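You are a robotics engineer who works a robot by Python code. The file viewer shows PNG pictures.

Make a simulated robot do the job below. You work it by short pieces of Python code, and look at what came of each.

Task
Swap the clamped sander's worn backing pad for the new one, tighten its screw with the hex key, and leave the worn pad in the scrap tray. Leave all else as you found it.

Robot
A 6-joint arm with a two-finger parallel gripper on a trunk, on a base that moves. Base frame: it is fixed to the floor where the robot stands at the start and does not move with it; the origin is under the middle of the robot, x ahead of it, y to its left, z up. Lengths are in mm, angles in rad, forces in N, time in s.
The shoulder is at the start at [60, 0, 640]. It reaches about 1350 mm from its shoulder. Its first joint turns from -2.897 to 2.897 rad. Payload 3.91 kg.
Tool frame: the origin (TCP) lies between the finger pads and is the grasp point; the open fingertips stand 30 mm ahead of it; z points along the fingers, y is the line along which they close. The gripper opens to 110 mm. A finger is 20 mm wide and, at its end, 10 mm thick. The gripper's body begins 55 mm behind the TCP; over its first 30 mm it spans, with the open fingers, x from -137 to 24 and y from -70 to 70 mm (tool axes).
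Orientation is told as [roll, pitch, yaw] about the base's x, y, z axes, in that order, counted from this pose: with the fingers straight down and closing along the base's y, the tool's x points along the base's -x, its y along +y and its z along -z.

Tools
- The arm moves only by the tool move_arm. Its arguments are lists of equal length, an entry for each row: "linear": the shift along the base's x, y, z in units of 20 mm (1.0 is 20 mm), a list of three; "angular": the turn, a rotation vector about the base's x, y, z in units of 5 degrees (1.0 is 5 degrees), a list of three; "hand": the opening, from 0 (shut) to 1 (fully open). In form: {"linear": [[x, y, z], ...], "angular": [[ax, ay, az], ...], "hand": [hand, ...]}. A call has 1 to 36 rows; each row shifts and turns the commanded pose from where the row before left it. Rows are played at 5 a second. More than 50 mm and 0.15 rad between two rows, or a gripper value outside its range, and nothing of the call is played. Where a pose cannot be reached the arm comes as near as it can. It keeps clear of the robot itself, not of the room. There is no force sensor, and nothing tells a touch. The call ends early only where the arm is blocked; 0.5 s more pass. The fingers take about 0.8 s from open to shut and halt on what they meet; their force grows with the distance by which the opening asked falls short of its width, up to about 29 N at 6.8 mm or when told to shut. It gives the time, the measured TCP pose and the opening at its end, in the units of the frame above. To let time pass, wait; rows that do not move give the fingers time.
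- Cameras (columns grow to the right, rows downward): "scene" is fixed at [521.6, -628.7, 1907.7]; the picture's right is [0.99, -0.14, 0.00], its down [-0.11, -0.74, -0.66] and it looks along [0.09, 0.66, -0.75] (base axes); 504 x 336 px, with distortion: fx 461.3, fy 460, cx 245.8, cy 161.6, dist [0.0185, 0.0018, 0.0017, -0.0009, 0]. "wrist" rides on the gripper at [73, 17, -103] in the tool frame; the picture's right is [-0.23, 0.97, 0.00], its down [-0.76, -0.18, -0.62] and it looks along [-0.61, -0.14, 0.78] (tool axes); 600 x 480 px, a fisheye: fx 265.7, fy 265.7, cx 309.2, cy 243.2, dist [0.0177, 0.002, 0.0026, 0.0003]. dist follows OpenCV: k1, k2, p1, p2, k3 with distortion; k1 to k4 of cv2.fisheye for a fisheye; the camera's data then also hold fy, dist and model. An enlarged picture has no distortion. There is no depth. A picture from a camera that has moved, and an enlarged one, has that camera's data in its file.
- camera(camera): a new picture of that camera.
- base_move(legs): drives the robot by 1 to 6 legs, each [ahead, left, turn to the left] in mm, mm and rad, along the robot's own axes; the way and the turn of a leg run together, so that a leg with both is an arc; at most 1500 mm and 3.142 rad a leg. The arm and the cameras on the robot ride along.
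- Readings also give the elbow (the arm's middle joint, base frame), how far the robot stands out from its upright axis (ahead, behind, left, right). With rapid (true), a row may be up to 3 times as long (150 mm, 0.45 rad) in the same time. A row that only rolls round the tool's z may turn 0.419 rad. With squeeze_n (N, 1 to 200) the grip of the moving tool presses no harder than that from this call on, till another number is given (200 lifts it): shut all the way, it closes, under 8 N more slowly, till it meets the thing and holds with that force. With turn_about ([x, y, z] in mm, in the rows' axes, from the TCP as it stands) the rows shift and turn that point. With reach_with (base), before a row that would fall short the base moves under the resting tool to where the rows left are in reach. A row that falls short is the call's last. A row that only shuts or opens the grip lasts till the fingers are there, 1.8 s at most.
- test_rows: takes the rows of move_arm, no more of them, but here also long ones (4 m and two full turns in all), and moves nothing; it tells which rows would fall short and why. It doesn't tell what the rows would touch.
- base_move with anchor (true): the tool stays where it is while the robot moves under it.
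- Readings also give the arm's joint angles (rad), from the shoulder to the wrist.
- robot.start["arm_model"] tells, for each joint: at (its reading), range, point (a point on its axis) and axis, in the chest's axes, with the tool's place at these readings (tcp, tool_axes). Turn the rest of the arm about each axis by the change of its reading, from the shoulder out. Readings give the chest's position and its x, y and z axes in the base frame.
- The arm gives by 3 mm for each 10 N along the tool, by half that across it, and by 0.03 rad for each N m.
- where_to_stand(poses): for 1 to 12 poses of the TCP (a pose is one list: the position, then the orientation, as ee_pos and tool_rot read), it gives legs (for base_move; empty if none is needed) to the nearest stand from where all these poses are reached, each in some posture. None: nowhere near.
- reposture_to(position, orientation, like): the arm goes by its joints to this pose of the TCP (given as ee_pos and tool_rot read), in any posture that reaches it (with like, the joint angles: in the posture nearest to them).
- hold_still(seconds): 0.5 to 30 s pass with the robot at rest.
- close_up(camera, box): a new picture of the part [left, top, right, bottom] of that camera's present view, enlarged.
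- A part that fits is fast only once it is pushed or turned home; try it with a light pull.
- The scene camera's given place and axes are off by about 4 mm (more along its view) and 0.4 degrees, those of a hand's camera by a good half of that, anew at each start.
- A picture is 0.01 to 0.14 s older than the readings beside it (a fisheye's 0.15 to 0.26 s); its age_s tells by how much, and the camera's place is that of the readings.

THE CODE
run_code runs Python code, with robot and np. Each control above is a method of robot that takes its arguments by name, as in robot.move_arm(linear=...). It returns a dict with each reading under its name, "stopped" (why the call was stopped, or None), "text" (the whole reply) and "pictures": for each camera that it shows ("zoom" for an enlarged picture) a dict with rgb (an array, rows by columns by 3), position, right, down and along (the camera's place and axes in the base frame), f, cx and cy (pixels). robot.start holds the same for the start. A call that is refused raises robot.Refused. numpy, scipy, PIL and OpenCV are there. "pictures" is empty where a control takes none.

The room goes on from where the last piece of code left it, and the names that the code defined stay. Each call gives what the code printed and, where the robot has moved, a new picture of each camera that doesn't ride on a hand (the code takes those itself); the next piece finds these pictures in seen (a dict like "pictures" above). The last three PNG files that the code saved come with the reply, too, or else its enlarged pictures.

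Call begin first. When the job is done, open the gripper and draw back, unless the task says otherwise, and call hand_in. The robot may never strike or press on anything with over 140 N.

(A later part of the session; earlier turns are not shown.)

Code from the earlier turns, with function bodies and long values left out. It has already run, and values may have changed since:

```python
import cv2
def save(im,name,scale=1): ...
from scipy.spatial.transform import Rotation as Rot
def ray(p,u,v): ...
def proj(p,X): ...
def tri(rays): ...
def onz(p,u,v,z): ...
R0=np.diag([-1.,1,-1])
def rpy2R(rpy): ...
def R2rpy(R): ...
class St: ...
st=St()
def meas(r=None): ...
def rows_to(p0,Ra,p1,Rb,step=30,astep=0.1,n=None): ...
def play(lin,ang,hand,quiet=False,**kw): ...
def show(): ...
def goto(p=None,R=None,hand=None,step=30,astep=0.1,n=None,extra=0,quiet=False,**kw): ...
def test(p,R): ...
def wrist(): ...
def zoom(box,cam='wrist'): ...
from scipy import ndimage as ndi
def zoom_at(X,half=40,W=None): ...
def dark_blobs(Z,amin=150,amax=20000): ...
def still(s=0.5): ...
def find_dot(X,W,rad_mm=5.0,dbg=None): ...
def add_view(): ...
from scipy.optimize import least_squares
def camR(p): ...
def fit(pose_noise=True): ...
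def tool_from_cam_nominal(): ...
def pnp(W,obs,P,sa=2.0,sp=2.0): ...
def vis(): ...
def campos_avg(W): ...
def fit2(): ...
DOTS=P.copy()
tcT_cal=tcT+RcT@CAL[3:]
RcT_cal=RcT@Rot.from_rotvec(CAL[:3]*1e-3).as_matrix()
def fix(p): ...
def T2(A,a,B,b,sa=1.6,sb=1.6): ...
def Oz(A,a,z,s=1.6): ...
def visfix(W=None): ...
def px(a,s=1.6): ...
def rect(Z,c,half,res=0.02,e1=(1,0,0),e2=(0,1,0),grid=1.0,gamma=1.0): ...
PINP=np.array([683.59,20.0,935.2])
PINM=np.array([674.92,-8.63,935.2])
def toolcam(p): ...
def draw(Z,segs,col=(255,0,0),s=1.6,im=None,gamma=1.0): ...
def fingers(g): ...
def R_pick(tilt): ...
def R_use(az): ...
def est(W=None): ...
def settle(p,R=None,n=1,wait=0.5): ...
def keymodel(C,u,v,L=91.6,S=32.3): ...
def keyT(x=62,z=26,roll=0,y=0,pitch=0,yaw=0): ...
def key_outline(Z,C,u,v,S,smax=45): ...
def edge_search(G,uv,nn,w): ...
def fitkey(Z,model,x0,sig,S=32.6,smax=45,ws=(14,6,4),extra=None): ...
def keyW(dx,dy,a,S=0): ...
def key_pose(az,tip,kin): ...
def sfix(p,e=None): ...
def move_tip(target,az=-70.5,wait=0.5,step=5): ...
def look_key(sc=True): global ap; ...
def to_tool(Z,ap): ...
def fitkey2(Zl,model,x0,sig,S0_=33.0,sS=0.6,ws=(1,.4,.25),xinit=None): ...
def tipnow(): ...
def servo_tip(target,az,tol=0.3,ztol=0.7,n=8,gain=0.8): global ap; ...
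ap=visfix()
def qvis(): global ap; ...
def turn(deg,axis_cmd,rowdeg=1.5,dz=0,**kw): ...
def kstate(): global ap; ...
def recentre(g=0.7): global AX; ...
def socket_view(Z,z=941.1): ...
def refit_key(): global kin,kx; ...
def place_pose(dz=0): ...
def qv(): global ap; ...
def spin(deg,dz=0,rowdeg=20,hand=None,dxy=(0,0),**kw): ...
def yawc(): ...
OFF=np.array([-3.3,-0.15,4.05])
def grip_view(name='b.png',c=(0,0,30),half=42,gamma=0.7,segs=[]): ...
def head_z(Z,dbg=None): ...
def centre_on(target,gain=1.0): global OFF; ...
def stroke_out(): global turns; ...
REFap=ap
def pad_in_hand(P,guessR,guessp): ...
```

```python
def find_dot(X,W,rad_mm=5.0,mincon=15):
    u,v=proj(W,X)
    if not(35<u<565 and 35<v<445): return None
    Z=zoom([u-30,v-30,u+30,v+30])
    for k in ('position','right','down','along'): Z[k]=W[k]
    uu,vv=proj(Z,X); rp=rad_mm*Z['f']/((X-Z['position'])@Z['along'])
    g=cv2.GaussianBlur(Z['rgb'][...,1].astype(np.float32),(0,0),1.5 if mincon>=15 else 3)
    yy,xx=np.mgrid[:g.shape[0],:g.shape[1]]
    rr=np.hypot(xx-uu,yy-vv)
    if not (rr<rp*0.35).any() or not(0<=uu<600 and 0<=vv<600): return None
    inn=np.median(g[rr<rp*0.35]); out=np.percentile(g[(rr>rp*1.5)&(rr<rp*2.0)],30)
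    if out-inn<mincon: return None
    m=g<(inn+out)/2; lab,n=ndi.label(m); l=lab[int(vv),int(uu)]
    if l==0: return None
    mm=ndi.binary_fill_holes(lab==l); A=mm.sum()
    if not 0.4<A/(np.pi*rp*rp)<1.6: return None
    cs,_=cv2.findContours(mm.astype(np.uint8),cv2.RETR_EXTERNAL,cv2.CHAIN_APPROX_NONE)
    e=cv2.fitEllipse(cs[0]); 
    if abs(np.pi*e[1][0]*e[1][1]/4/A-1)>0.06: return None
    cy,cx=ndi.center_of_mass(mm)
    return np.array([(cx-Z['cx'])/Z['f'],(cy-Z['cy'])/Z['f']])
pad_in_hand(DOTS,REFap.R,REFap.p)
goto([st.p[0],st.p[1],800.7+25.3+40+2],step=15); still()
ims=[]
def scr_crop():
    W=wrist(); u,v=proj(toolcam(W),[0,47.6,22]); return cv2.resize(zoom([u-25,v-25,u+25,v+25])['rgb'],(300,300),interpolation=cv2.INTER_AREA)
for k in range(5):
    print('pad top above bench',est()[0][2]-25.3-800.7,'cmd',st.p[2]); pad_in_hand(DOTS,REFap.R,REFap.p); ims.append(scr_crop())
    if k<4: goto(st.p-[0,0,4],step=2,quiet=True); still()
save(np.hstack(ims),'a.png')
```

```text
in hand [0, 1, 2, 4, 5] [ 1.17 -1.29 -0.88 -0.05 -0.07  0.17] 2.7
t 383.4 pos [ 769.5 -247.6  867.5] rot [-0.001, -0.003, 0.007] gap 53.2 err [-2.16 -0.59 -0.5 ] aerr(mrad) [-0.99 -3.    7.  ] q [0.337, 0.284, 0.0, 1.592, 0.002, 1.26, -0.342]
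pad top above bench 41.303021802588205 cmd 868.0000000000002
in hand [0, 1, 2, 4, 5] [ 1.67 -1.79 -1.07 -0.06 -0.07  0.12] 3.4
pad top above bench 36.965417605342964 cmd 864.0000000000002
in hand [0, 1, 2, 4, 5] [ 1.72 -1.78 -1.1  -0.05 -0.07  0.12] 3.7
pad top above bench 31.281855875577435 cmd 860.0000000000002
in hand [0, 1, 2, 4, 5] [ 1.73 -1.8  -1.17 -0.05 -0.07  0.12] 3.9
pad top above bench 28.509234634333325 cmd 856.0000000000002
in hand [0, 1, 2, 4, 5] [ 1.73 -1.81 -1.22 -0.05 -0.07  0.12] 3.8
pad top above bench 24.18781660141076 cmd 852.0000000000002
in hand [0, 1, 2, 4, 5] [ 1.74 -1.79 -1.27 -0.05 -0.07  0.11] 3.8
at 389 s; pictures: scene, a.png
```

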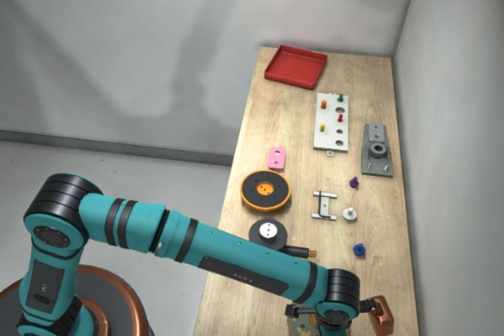

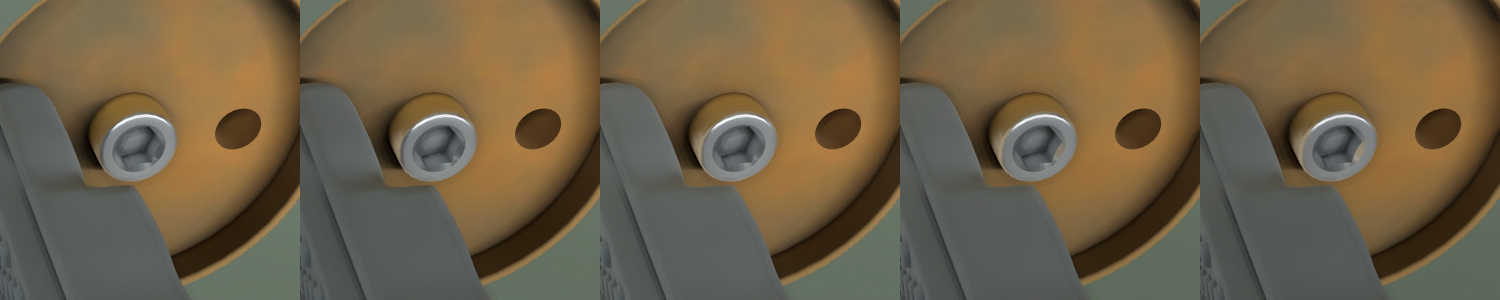

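```python
ims=[]
for k in range(6):
    goto(st.p-[0,0,2],step=2,quiet=True); still()
    print('pad top above bench',est()[0][2]-25.3-800.7,'cmd',st.p[2],st.last['tool_rot']); p,R=pad_in_hand(DOTS,REFap.R,REFap.p); ims.append(scr_crop())
    if np.linalg.norm(Rot.from_matrix(R@REFap.R.T).as_rotvec()*1000-[1.74,-1.79,-1.27])>2.5: break
save(np.hstack(ims),'a.png')
```

```text
pad top above bench 22.170388442360377 cmd 850.0000000000002 [-0.001, -0.003, 0.007]
in hand [0, 1, 2, 4, 5] [ 1.7  -1.73 -1.3  -0.05 -0.08  0.12] 3.8
pad top above bench 21.20512396318304 cmd 848.0000000000002 [-0.001, -0.003, 0.007]
in hand [0, 1, 2, 4, 5] [ 1.76 -1.73 -1.31 -0.05 -0.08  0.11] 3.7
pad top above bench 19.507582171768377 cmd 846.0000000000002 [-0.001, -0.003, 0.007]
in hand [0, 1, 2, 4, 5] [ 1.72 -1.78 -1.34 -0.05 -0.07  0.12] 3.8
pad top above bench 17.070470273193564 cmd 844.0000000000002 [-0.001, -0.003, 0.007]
in hand [0, 1, 2, 4, 5] [ 1.74 -1.73 -1.37 -0.05 -0.08  0.12] 3.8
pad top above bench 16.77220921002629 cmd 842.0000000000002 [0.001, 0.0, 0.006]
in hand [0, 1, 2, 4, 5] [ 0.99  1.76 -1.62  0.05 -0.06  0.1 ] 3.6
at 394 s; pictures: scene, a.png
```

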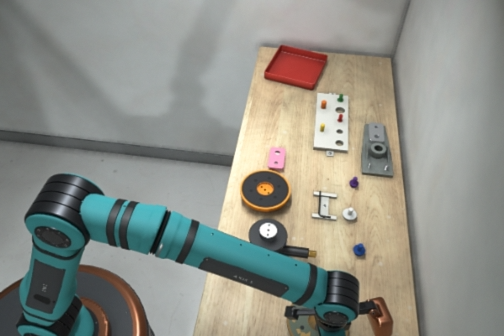

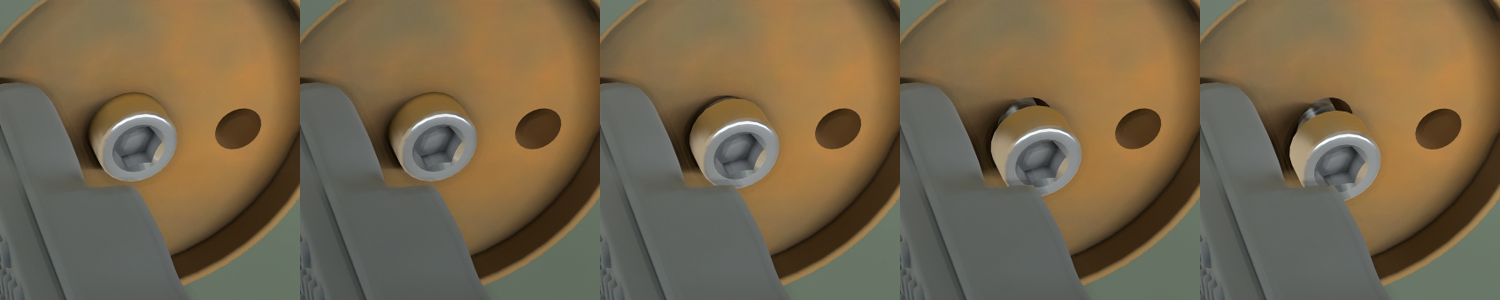

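```python
goto(hand=58/110,extra=3); still()
goto(st.p+[0,0,15],step=4,quiet=True); goto(st.p+[0,0,50],step=15); still(); PW=wrist(); save(PW,'c.png',1.5)
goto([st.p[0],st.p[1],1040],step=30,quiet=True); goto([700,6,1040],step=30,quiet=True); goto([710,6,980]); still()
SP1=fix(zoom_at([679.3,5.65,926],45)); save(SP1,'a.png',1.6)
goto([680,30,980],[0,0,-1.57]); still()
SP2=fix(zoom_at([679.3,5.65,926],45)); save(SP2,'b.png',1.6)
```

```text
t 394.7 pos [ 768.5 -247.   840.5] rot [0.001, 0.0, 0.006] gap 58.1 err [-3.16  0.01 -1.5 ] aerr(mrad) [1. 0. 6.] q [0.337, 0.293, 0.0, 1.628, 0.003, 1.216, -0.344]
t 397.7 pos [ 770.7 -245.   905.3] rot [0.001, 0.002, 0.006] gap 58.1 err [-0.96  2.01 -1.7 ] aerr(mrad) [0.99 2.   6.  ] q [0.335, 0.272, 0.0, 1.536, 0.003, 1.33, -0.34]
t 403.6 pos [705.2   6.3 979.6] rot [0.001, 0.0, 0.006] gap 58.1 err [-4.8  0.3 -0.4] aerr(mrad) [1. 0. 6.] q [-0.009, 0.079, 0.0, 1.649, 0.002, 1.408, 0.003]
t 407.7 pos [676.   30.8 978.4] rot [0.002, -0.005, -1.568] gap 58.1 err [-4.   0.8 -1.6] aerr(mrad) [-5.   -2.01  2.  ] q [-0.049, 0.031, 0.0, 1.705, -0.003, 1.4, 1.616]
at 408 s; pictures: scene, c.png, a.png, b.png
```

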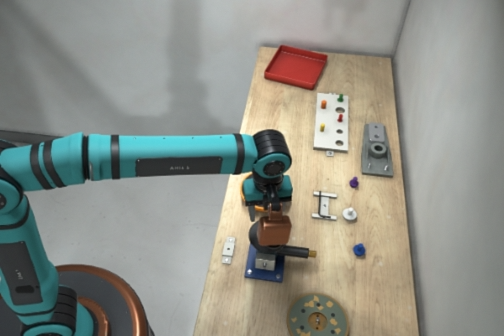

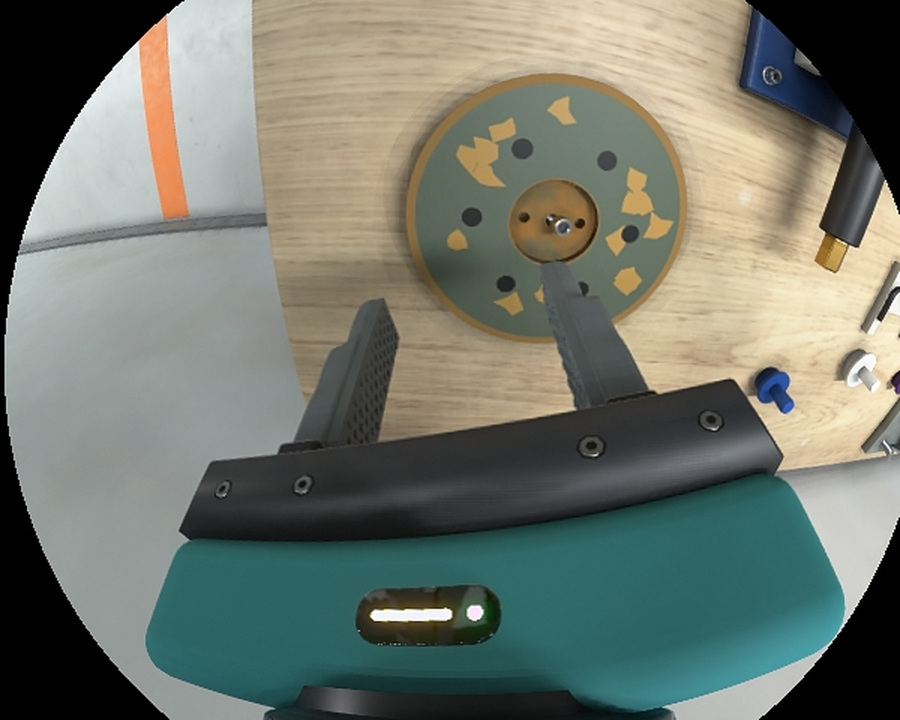

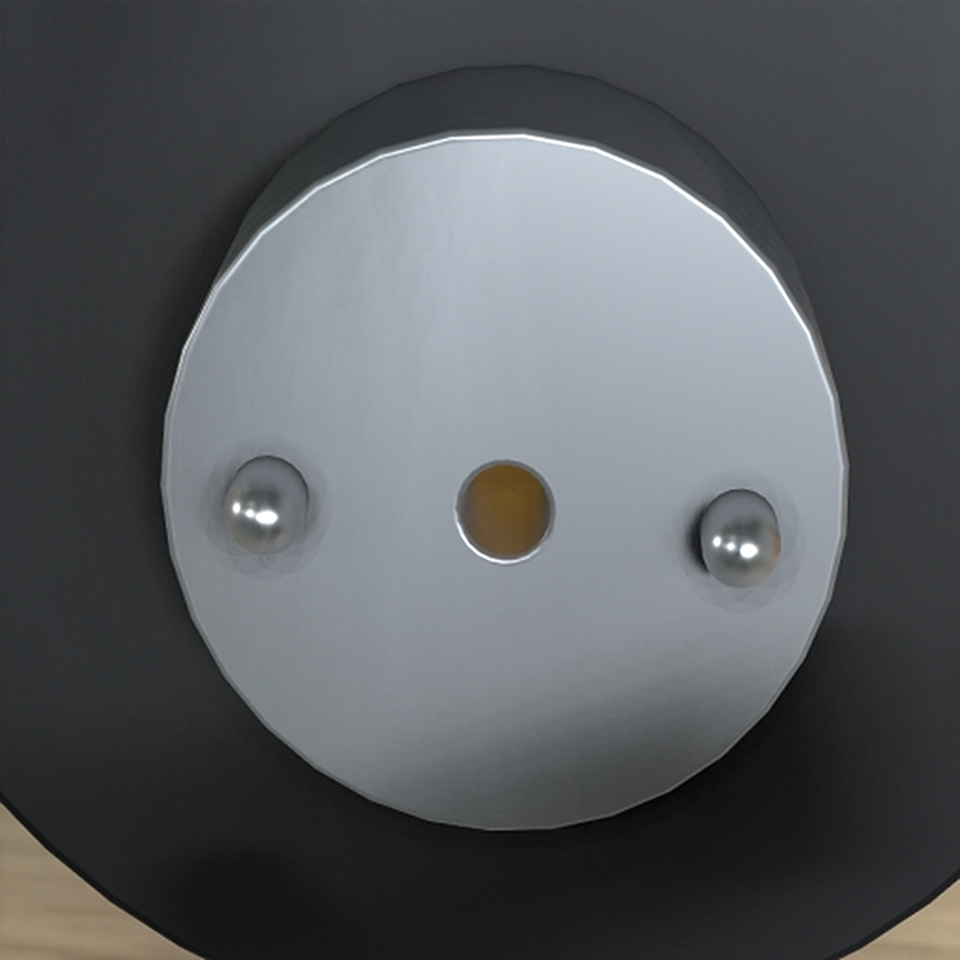

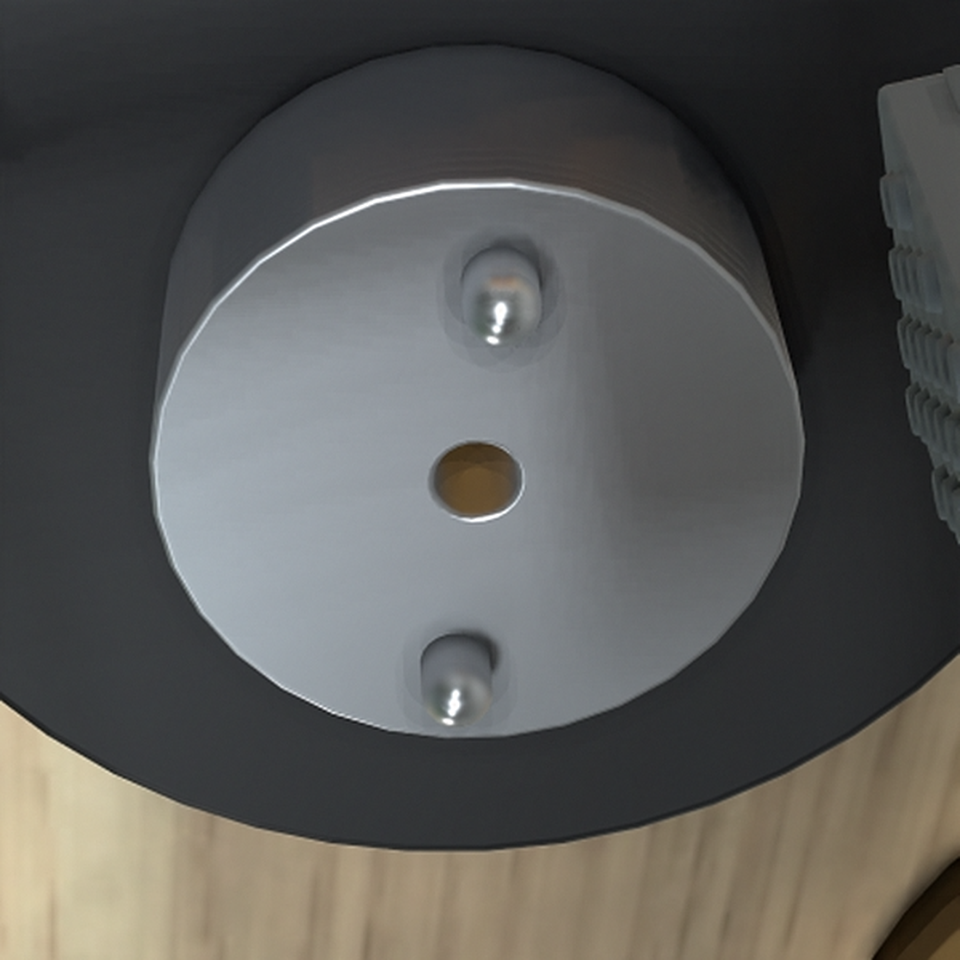

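```python
print(T2(SP1,(505,511),SP2,(476,480)))
PC=np.array([679.25,5.67,941.5])
def find_dot2(X,W,rad_mm=5.0):
    """low-contrast disc: matched filter on a rectified, shading-corrected patch. W has pad-frame pose; returns normalized image coords"""
    u,v=proj(W,X)
    if not(35<u<565 and 35<v<445): return None
    Z=zoom([u-30,v-30,u+30,v+30])
    for k in ('position','right','down','along'): Z[k]=W[k]
    res=0.1; half=9.5; n=int(2*half/res); a=(np.arange(n)-n/2+.5)*res
    Xg=X+a[None,:,None]*np.array([1.,0,0])+a[:,None,None]*np.array([0,1.,0])
    uv=proj(Z,Xg.reshape(-1,3)).reshape(n,n,2).astype(np.float32)
    g=cv2.remap(cv2.GaussianBlur(Z['rgb'].astype(np.float32).mean(2),(0,0),1.0),uv[...,0],uv[...,1],cv2.INTER_LINEAR,borderMode=cv2.BORDER_REPLICATE)
    g=np.log(g+4); th=np.linspace(0,2*np.pi,72,endpoint=False)
    def prof(c,r): return ndi.map_coordinates(g,[(c[1]+r*np.sin(th))/res+n/2-.5,(c[0]+r*np.cos(th))/res+n/2-.5],order=1,mode='nearest')
    best=max(((np.mean(np.clip(prof((x,y),rad_mm+.45)-prof((x,y),rad_mm-.45),-.25,.25)),x,y) for x in np.arange(-3.6,3.7,.3) for y in np.arange(-3.6,3.7,.3)))
    if best[0]<0.035: return None
    c=np.array(best[1:]); rs=np.arange(rad_mm-.9,rad_mm+.91,.05)
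    Pm=np.array([prof(c,r) for r in rs]); Pm=ndi.gaussian_filter(Pm,(2.5,0.8),mode=('nearest','wrap')); D=np.gradient(Pm,axis=0); re=rs[D.argmax(0)]
    A=np.stack([np.cos(th),np.sin(th),np.ones_like(th)],1)
    s=least_squares(lambda q:A@q-re,[0,0,rad_mm],loss='cauchy',f_scale=0.06); inl=np.mean(abs(A@s.x-re)<0.15)
    if inl<0.7: return None
    c=c+s.x[:2]; q=(X+[c[0],c[1],0]-Z['position']); return np.array([q@Z['right'],q@Z['down']])/(q@Z['along'])
def tool_in_pad(guessR,guessp,sa=30,sp=5,verbose=True):
    """tool pose in the frame in which the pad sits on the sander"""
    W=wrist(); Wg=dict(W); Wg['position']=guessp+guessR@tcT_cal; Wg['right'],Wg['down'],Wg['along']=(guessR@RcT_cal).T
    obs={}
    for i,X in enumerate(DOTS):
        o=find_dot2(X,Wg)
        if o is not None: obs[i]=o
    def pose(e): return guessp+e[3:],Rot.from_rotvec(e[:3]*1e-3).as_matrix()@guessR
    def res(e):
        p,R=pose(e); oo=p+R@tcT_cal; RR=R@RcT_cal; out=[e[:3]/sa,e[3:]/sp]
        for i,ob in obs.items():
            c=(DOTS[i]-oo)@RR; out.append((c[:2]/c[2]-ob)/0.0003)
        return np.concatenate(out)
    s=least_squares(res,np.zeros(6))
    if verbose: print('tool_in_pad',list(obs),s.x,round(2*s.cost,1))
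    return pose(s.x)
NC=np.array([708.82,205.6,841.8]); NR=Rot.from_euler('z',np.radians(50.15)).as_matrix()
GP=np.array([679.25,5.67-47.6,966.4]); GR=R0.copy()   # wanted tool pose in the pad's frame
def pad2world(p,R,C=NC,M=NR): return C+M@(p-PC),M@R
def world2pad(p,R,C=NC,M=NR): return PC+M.T@(p-C),M.T@R
p,R=pad2world(GP+[0,0,20],GR)
goto([690,60,1020],quiet=True); goto([p[0],p[1],1020],R,hand=59/110); goto(p+[0,0,30]-OFF,step=20,quiet=True); goto(p-OFF,step=10); still()
gp,gR=world2pad(*est()); tp,tR=tool_in_pad(gR,gp,sa=[3,3,20],sp=3); print(tp-GP,1000*Rot.from_matrix(tR@GR.T).as_rotvec())
save(wrist(),'a.png',1.5)
```

```text
(array([679.12,   6.13, 924.43]), 0.54)
t 415.3 pos [ 741.4  175.3 1020. ] rot [0.0, 0.002, 0.874] gap 58.1 err [-3.96  0.2   0.  ] aerr(mrad) [-1.53  1.28 -1.28] q [-0.253, 0.176, 0.0, 1.456, -0.002, 1.508, -0.621]
t 418.1 pos [741.6 174.6 887.2] rot [0.0, 0.002, 0.874] gap 58.1 err [-5.12 -2.24 -1.45] aerr(mrad) [-1.53  1.28 -1.28] q [-0.253, 0.201, 0.0, 1.669, -0.002, 1.271, -0.621]
tool_in_pad [0, 1, 2, 4, 5] [-0.6  -1.1   3.31  0.69  0.6  -0.04] 1.2
[-2.08  3.14 20.52] [-0.27  1.5   2.22]
at 419 s; pictures: scene, a.png
```

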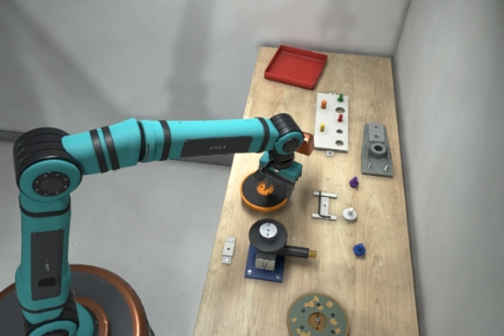

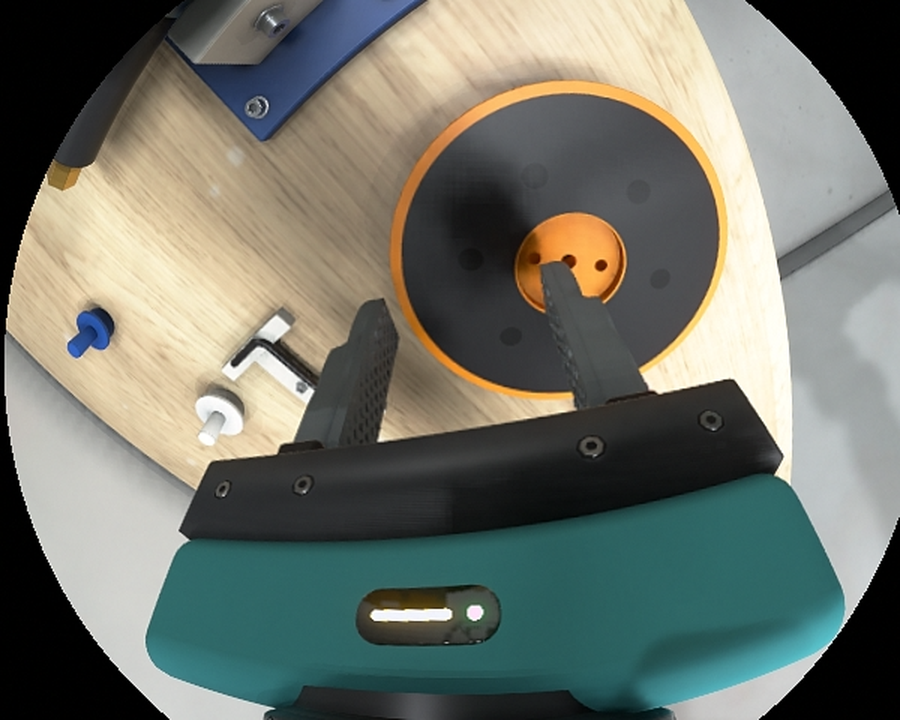

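```python
def step_to(tgt,step=5,**kw):
    global tp,tR
    goto(st.p+NR@(tgt-tp),step=step,quiet=True,**kw); still(); tp,tR=tool_in_pad(tR,tgt,sa=3,sp=3); print(tp-GP,1000*Rot.from_matrix(tR@GR.T).as_rotvec(),st.last['finger_gap'])
step_to(GP+[0,0,8],hand=62/110,extra=1)
step_to(GP+[0,0,0],step=3)
goto(hand=0,extra=4); still(); tp,tR=tool_in_pad(tR,tp,sa=5,sp=3); print(tp-GP,1000*Rot.from_matrix(tR@GR.T).as_rotvec())
goto(st.p+[0,0,5],step=1.5); still(); tp,tR=tool_in_pad(tR,tp,sa=10,sp=3); print(tp-GP,1000*Rot.from_matrix(tR@GR.T).as_rotvec())
grip_view('b.png',c=(0,12,28),half=85);
```

```text
tool_in_pad [0, 1, 2, 4, 5] [ 3.05 -4.1   8.05  0.2   0.14  0.59] 13.3
[0.2  0.14 8.59] [ 2.77 -2.61 10.27] 62.3
tool_in_pad [0, 1, 2, 4, 5] [ 1.05 -1.84  0.52  0.89  0.78 -1.4 ] 1.9
[ 0.89  0.78 -1.4 ] [ 3.81 -4.45 10.79] 62.3
t 423.0 pos [744.6 176.1 865.2] rot [0.003, -0.004, 0.884] gap 53.4 err [-5.85 -0.08 -2.34] aerr(mrad) [ 4.99 -0.24  8.72] q [-0.25, 0.213, 0.0, 1.691, 0.005, 1.232, -0.635]
tool_in_pad [0, 1, 2, 4, 5] [-0.75  0.4   2.42 -0.15 -0.85  0.02] 1.2
[ 0.75 -0.06 -1.39] [ 3.07 -4.04 13.21]
t 424.7 pos [745.2 174.9 868.3] rot [0.003, -0.002, 0.884] gap 53.4 err [-5.25 -1.28 -4.24] aerr(mrad) [3.45 1.04 8.72] q [-0.251, 0.213, 0.0, 1.686, 0.003, 1.239, -0.634]
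tool_in_pad [0, 1, 2, 4, 5] [ 1.22  0.04  0.16  0.01 -0.03 -0.03] 2.0
[ 0.75 -0.1  -1.42] [ 4.29 -4.01 13.36]
at 425 s; pictures: scene, b.png
```

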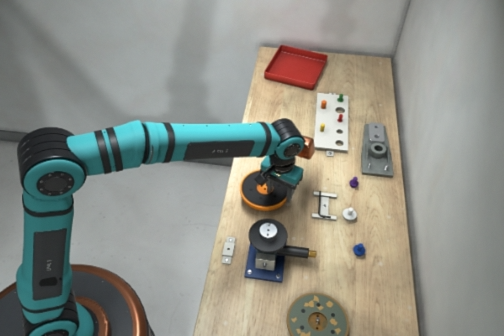

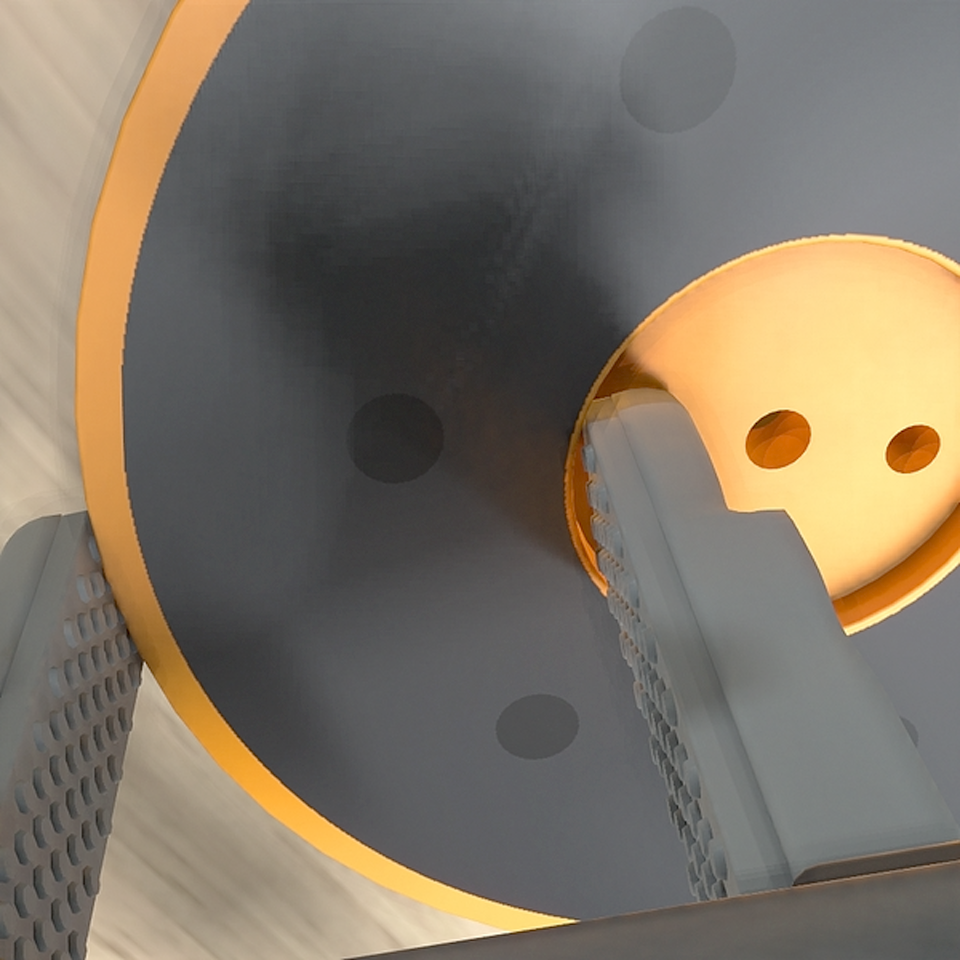

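```python
goto(st.p+[0,0,20],step=4,quiet=True); goto([st.p[0],st.p[1],1020],step=15); still(); tp,tR=tool_in_pad(tR,tp,sa=10,sp=3)
save(zoom([236,160,320,216],'scene'),'a.png',2)
OFF=est()[0]-st.p; print(OFF)
goto(tp+[0,0,55]-OFF,tR,step=15,astep=0.07); still(); tp,tR=tool_in_pad(tR,tp,sa=10,sp=3)
OFF=est()[0]-st.p; goto(tp+[0,0,15]-OFF,step=8); still()
settle(tp+[0,0,15],tR)
save(wrist(),'b.png',1.5); Zs=sfix(zoom([232,195,316,251],'scene'))
def circ(c,r): a=np.linspace(0,2*np.pi,60); return np.array(c)+r*np.stack([np.cos(a),np.sin(a),0*a],1)
save(draw(Zs,[circ(PC+[0,0,15],74.5),circ(PC+[0,0,15],23)]+[circ(d+[0,0,15],5) for d in DOTS],s=2),'c.png')
```

```text
t 429.0 pos [ 745.8  177.4 1018.4] rot [0.003, -0.002, 0.884] gap 53.4 err [-4.65  1.22 -1.6 ] aerr(mrad) [3.45 1.04 8.72] q [-0.253, 0.185, 0.0, 1.447, 0.003, 1.504, -0.63]
tool_in_pad [0, 1, 2, 4, 5] [-0.11  0.18  0.32 -0.   -0.    0.01] 1.7
[-4.73  1.57 -0.75]
t 433.7 pos [ 680.7  -45.5 1018.9] rot [0.0, -0.004, 0.02] gap 53.3 err [-4.03 -1.89 -1.84] aerr(mrad) [-4.15 -0.22  6.31] q [0.073, 0.037, 0.0, 1.623, 0.002, 1.473, -0.094]
tool_in_pad [0, 1, 2, 4, 5] [ 0.12 -0.14  0.12 -0.   -0.01 -0.01] 1.6
t 435.8 pos [679.3 -41.8 979.1] rot [0.0, -0.003, 0.02] gap 53.3 err [-4.09  0.2  -1.25] aerr(mrad) [-4.17  0.78  6.31] q [0.068, 0.037, 0.0, 1.698, 0.002, 1.4, -0.089]
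settled [-0.73  0.12 -1.15] [ 2.27 -8.   -1.83]
at 438 s; pictures: scene, a.png, b.png, c.png
```

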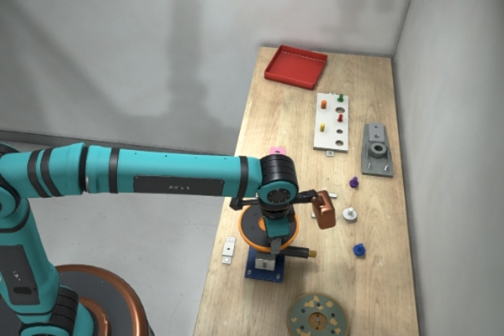

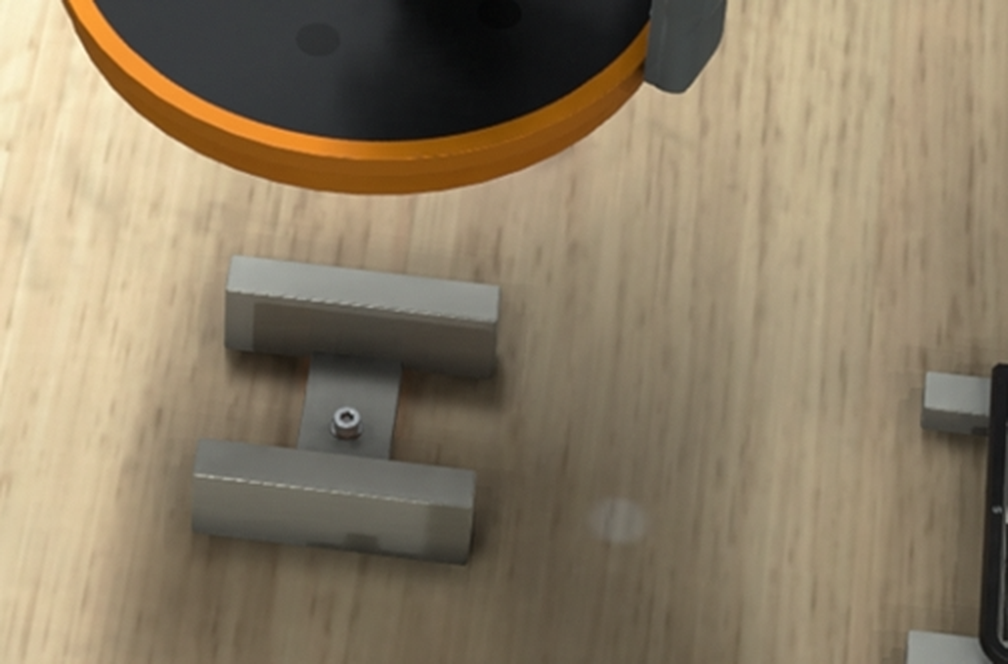

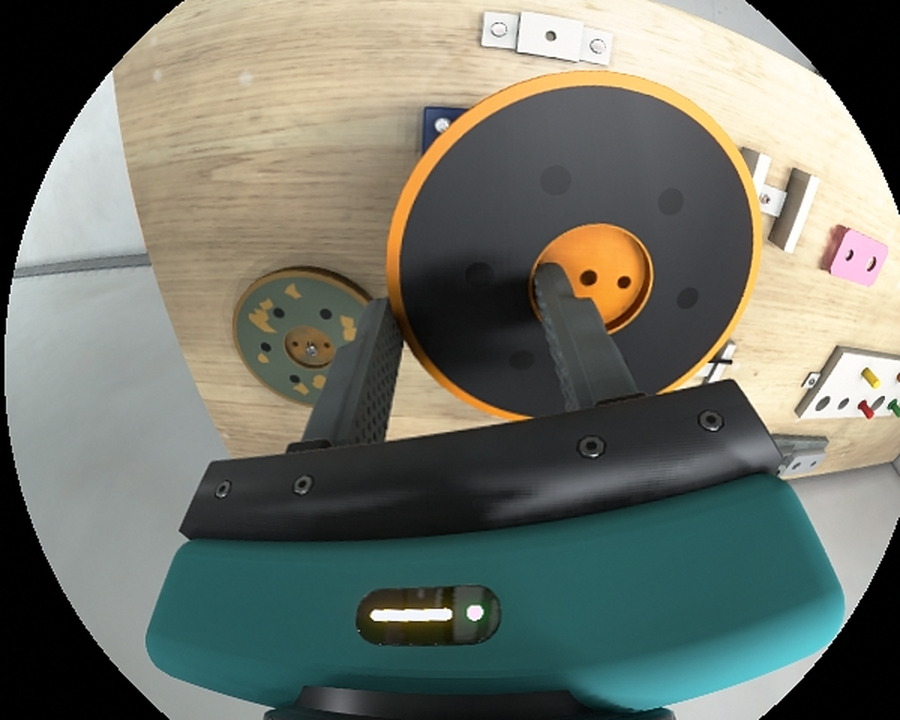

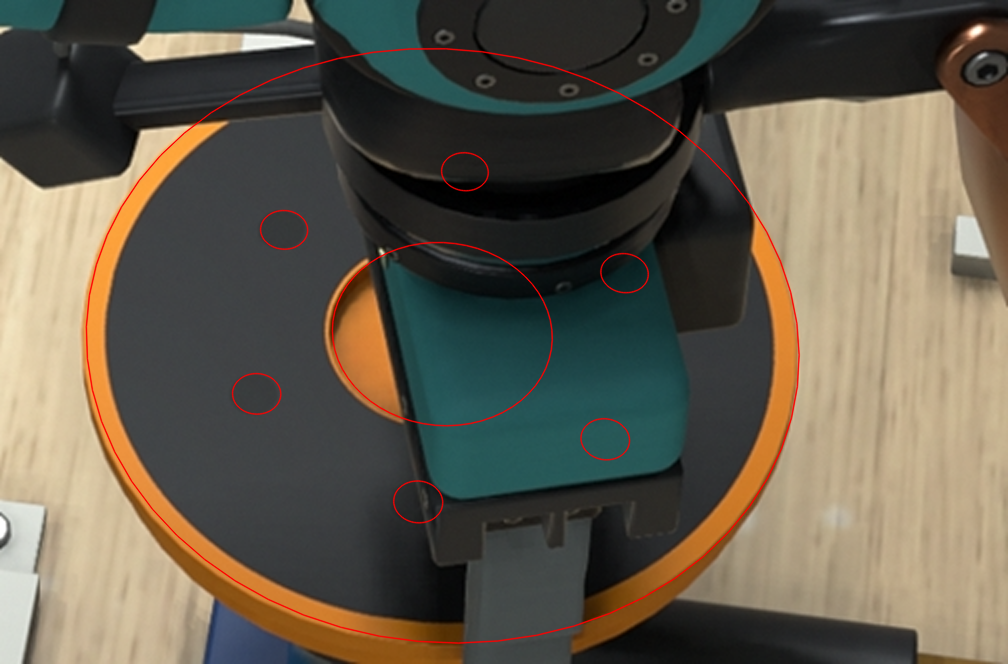

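```python
TP0,TR0=tp.copy(),tR.copy()
def pstate():
    global tp,tR
    pe,Re=est(); tp,tR=tool_in_pad(tR,tp,sa=10,sp=3,verbose=False)
    M=Re@tR.T; c=pe+M@(PC-tp)
    print('pad centre err',c-PC,'pad rot',1000*Rot.from_matrix(M).as_rotvec(),'true-cmd',pe-st.p,'slip',tp-TP0,1000*Rot.from_matrix(tR@TR0.T).as_rotvec())
    return c-PC
goto(st.p+[0.6,0,-5],step=2.5,quiet=True); still(); e=pstate()
for k in range(4):
    goto(st.p+[0,0,-2],step=1,quiet=True); still(); e=pstate()
Zs=sfix(zoom([232,195,316,251],'scene')); save(draw(Zs,[circ(PC,74.5),circ(PC,23)],s=2),'c.png')
grip_view('b.png',c=(0,52,30),half=35);
```

```text
pad centre err [-0.58 -1.19 10.26] pad rot [ 2.68 -9.2  -2.03] true-cmd [-5.64 -0.53 -0.59] slip [ 0.01  0.   -0.  ] [0.06 0.21 0.33]
pad centre err [ 0.24 -0.18  7.05] pad rot [ 3.   -8.99 -1.52] true-cmd [-4.8   0.46 -1.8 ] slip [-0.   -0.01  0.01] [0.1  0.28 0.36]
pad centre err [ 0.21 -0.93  5.64] pad rot [ 2.01 -7.03 -0.76] true-cmd [-4.75 -0.26 -1.17] slip [ 0.01 -0.01  0.  ] [0.15 0.31 0.46]
pad centre err [ 0.3  -0.63  3.72] pad rot [ 2.93 -8.59 -1.11] true-cmd [-4.72  0.02 -1.11] slip [-0.01 -0.    0.02] [-0.03  0.29  0.42]
pad centre err [-0.27 -0.43  1.79] pad rot [ 2.73 -8.98 -2.46] true-cmd [-5.36  0.22 -1.05] slip [ 0.   -0.01  0.01] [0.15 0.3  0.53]
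at 444 s; pictures: scene, c.png, b.png
```

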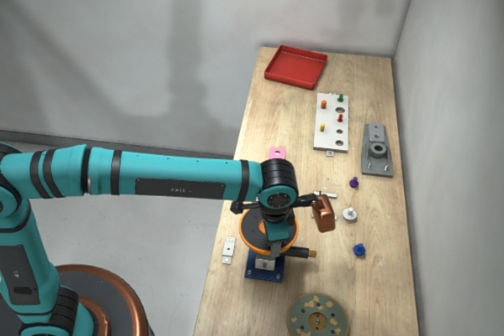

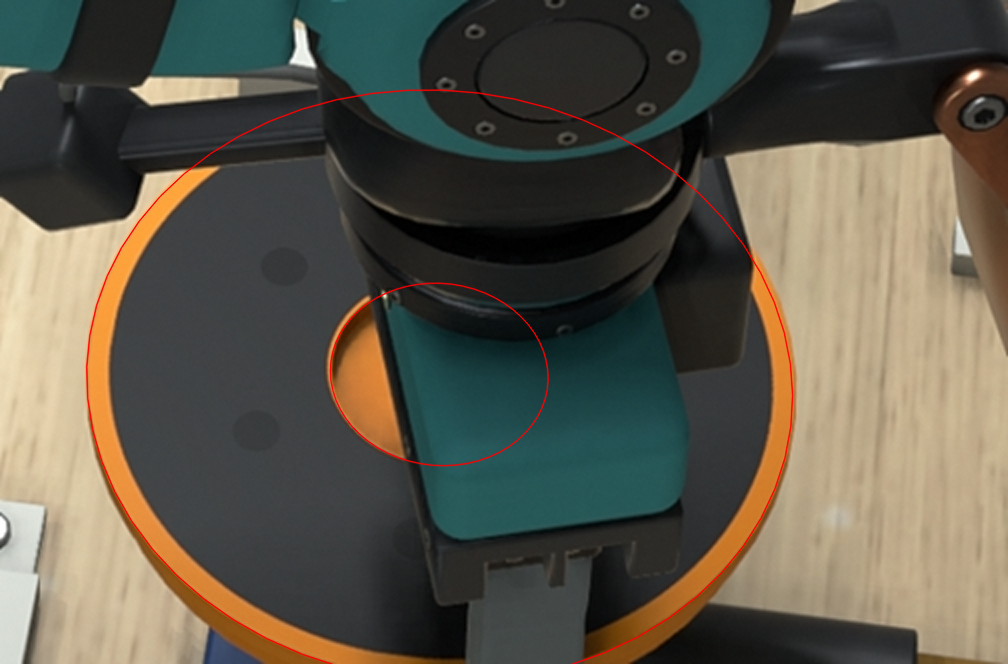

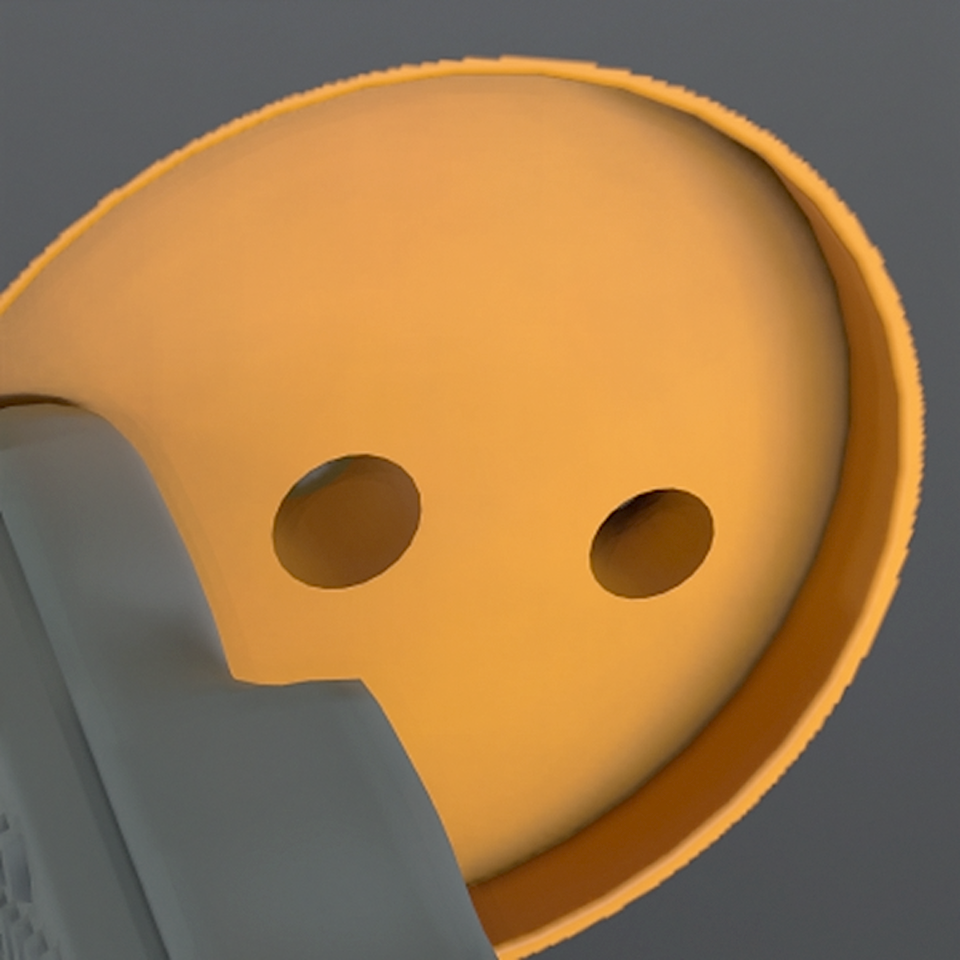

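```python
for k in range(2):
    goto(st.p+[0,0,-1.5],step=1,quiet=True); still(); e=pstate()
goto(hand=60/110,extra=3); still()
goto(st.p+[0,0,14],step=4,quiet=True); goto(st.p+[30,47.6,6],[0,0,0],step=15); still()
pe,Re=est(); tp,tR=tool_in_pad(Re,pe,sa=5,sp=3); print('pad offset',pe-tp,1000*Rot.from_matrix(Re@tR.T).as_rotvec())
Z=fix(zoom_at(PC,45)); save(draw(Z,[circ(PINP,2.8),circ(PINM,2.8),circ([679.25,5.67,935.2],3.3)]),'a.png')
Zs=sfix(zoom([232,195,316,251],'scene')); save(draw(Zs,[circ(PC,74.5),circ(PC,23)],s=2),'c.png')
```

```text
pad centre err [ 0.24 -0.72  0.8 ] pad rot [ 5.34 -8.4  -3.16] true-cmd [-4.87 -0.12 -0.67] slip [-0. -0. -0.] [ 0.05 -0.14  0.7 ]
pad centre err [ 0.52 -0.6   0.05] pad rot [ 7.23 -6.16 -2.59] true-cmd [-4.52 -0.05 -0.02] slip [-0.01  0.   -0.  ] [ 0.09 -0.29  0.84]
t 447.0 pos [679.7 -42.4 965.7] rot [0.007, -0.008, 0.014] gap 60.5 err [-5.06  0.37  0.99] aerr(mrad) [ 1.71 -4.25  7.29] q [0.07, 0.04, 0.0, 1.721, 0.009, 1.37, -0.086]
t 449.9 pos [710.6   4.6 983.1] rot [0.0, -0.005, 0.004] gap 60.4 err [-4.16 -0.23 -1.61] aerr(mrad) [ 0.01 -5.    4.  ] q [-0.007, 0.086, 0.0, 1.634, 0.0, 1.412, 0.003]
tool_in_pad [0, 1, 2, 3, 4, 5] [ -1.07  -0.55 -16.08   0.12   0.72  -0.05] 13.2
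pad offset [-0.12 -0.72  0.05] [ 1.07  0.55 16.08]
at 450 s; pictures: scene, a.png, c.png
```

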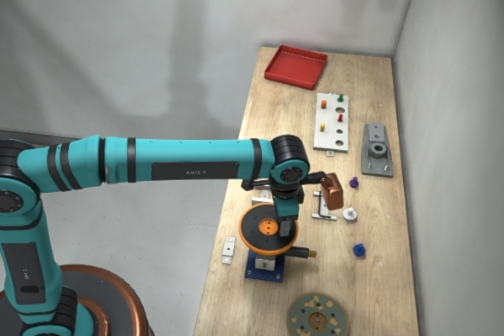

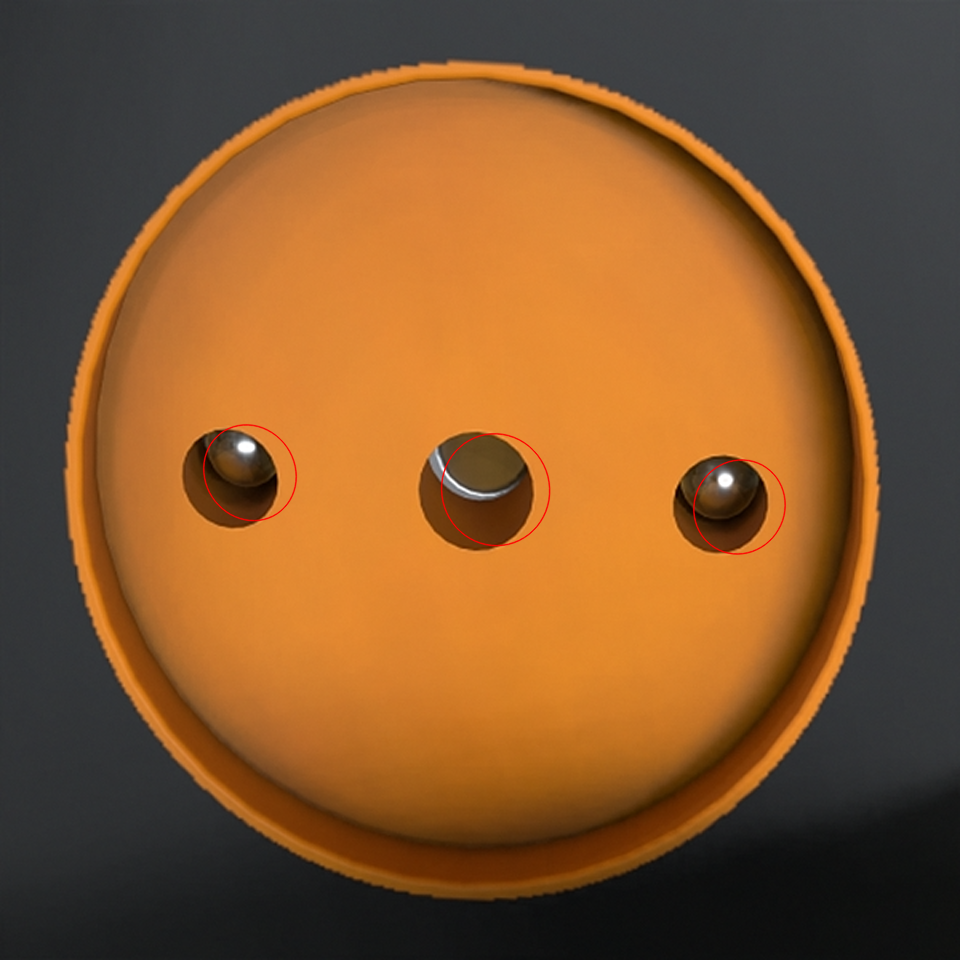

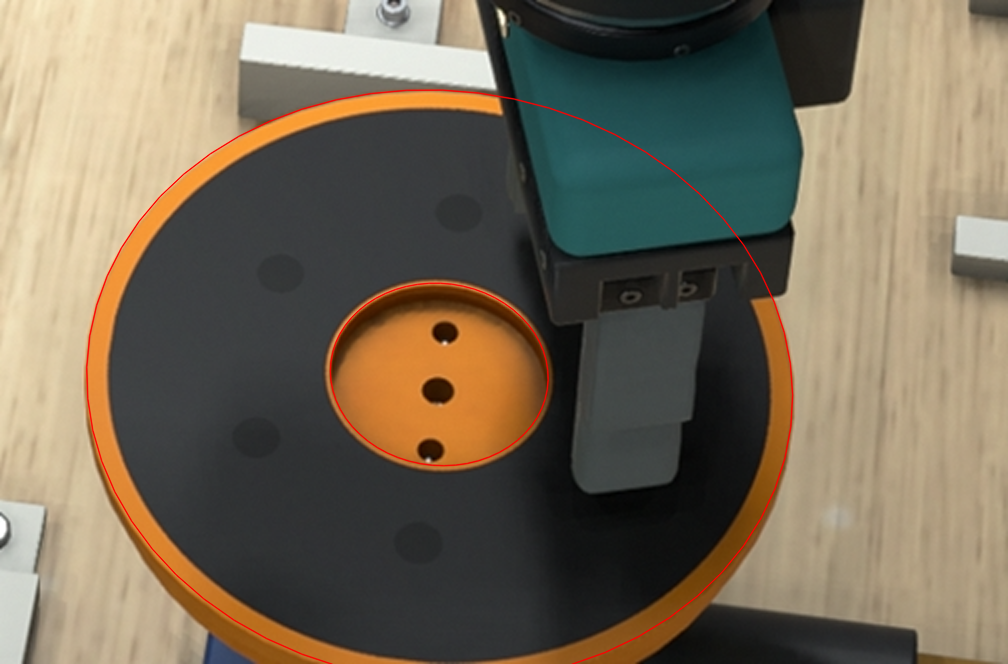

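```python
DOTS_W=DOTS.copy()
DOTS_N=PC+(DOTS_W-PC)@Rot.from_euler('z',0.016).as_matrix().T+[-0.05,-0.2,0]
WC=np.array([769.3,-199.3,817.0])
goto([st.p[0],st.p[1],1030],quiet=True); goto([770,-199,1030],hand=18/110,quiet=True); OFF=est()[0]-st.p
goto(np.array([WC[0],WC[1],880]),step=25); still()
DOTS=DOTS_W-PC+WC
def relocate(P,C):
    """move the dot set to agree with the present (noisy) readings"""
    W=fix(wrist()); obs={}
    for i,X in enumerate(P):
        o=find_dot(X,W)
        if o is not None: obs[i]=o
    Rc=camR(W)
    def pts(e): return C+(P-C)@Rot.from_rotvec(e[:3]*1e-3).as_matrix().T+e[3:]
    def res(e):
        Q=pts(e); out=[e[:2]/3,e[2:3]/100,e[3:]/10]
        for i,ob in obs.items():
            c=(Q[i]-W['position'])@Rc; out.append((c[:2]/c[2]-ob)/0.0003)
        return np.concatenate(out)
    s=least_squares(res,np.zeros(6)); print('relocate',list(obs),s.x,round(2*s.cost,1)); return pts(s.x)
DOTS=relocate(DOTS,WC); WC=DOTS.mean(0); print(WC); DOTS_P=DOTS.copy()
qv(); Q1=ap(zoom_at(WC,25)); save(Q1,'a.png',1.6)
goto(R=[0,0,1.4]); still(); qv(); Q2=ap(zoom_at(WC,25)); save(Q2,'b.png',1.6)
```

```text
t 455.8 pos [ 768.  -199.4  877.5] rot [0.003, -0.006, 0.005] gap 18.2 err [-1.3 -0.1 -2.5] aerr(mrad) [ 3.01 -5.99  5.01] q [0.276, 0.251, 0.0, 1.616, 0.003, 1.265, -0.281]
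relocate [0, 1, 2, 5] [-0.34 -1.67  7.52 -0.54 -0.24 -0.32] 3.0
[ 768.75 -199.53  816.68]
t 459.5 pos [ 765.  -198.5  878.6] rot [0.0, -0.008, 1.403] gap 18.2 err [-4.3  0.8 -1.4] aerr(mrad) [ 7.89 -1.35  3.  ] q [0.278, 0.251, 0.0, 1.618, 0.01, 1.271, -1.686]
at 460 s; pictures: scene, a.png, b.png
```

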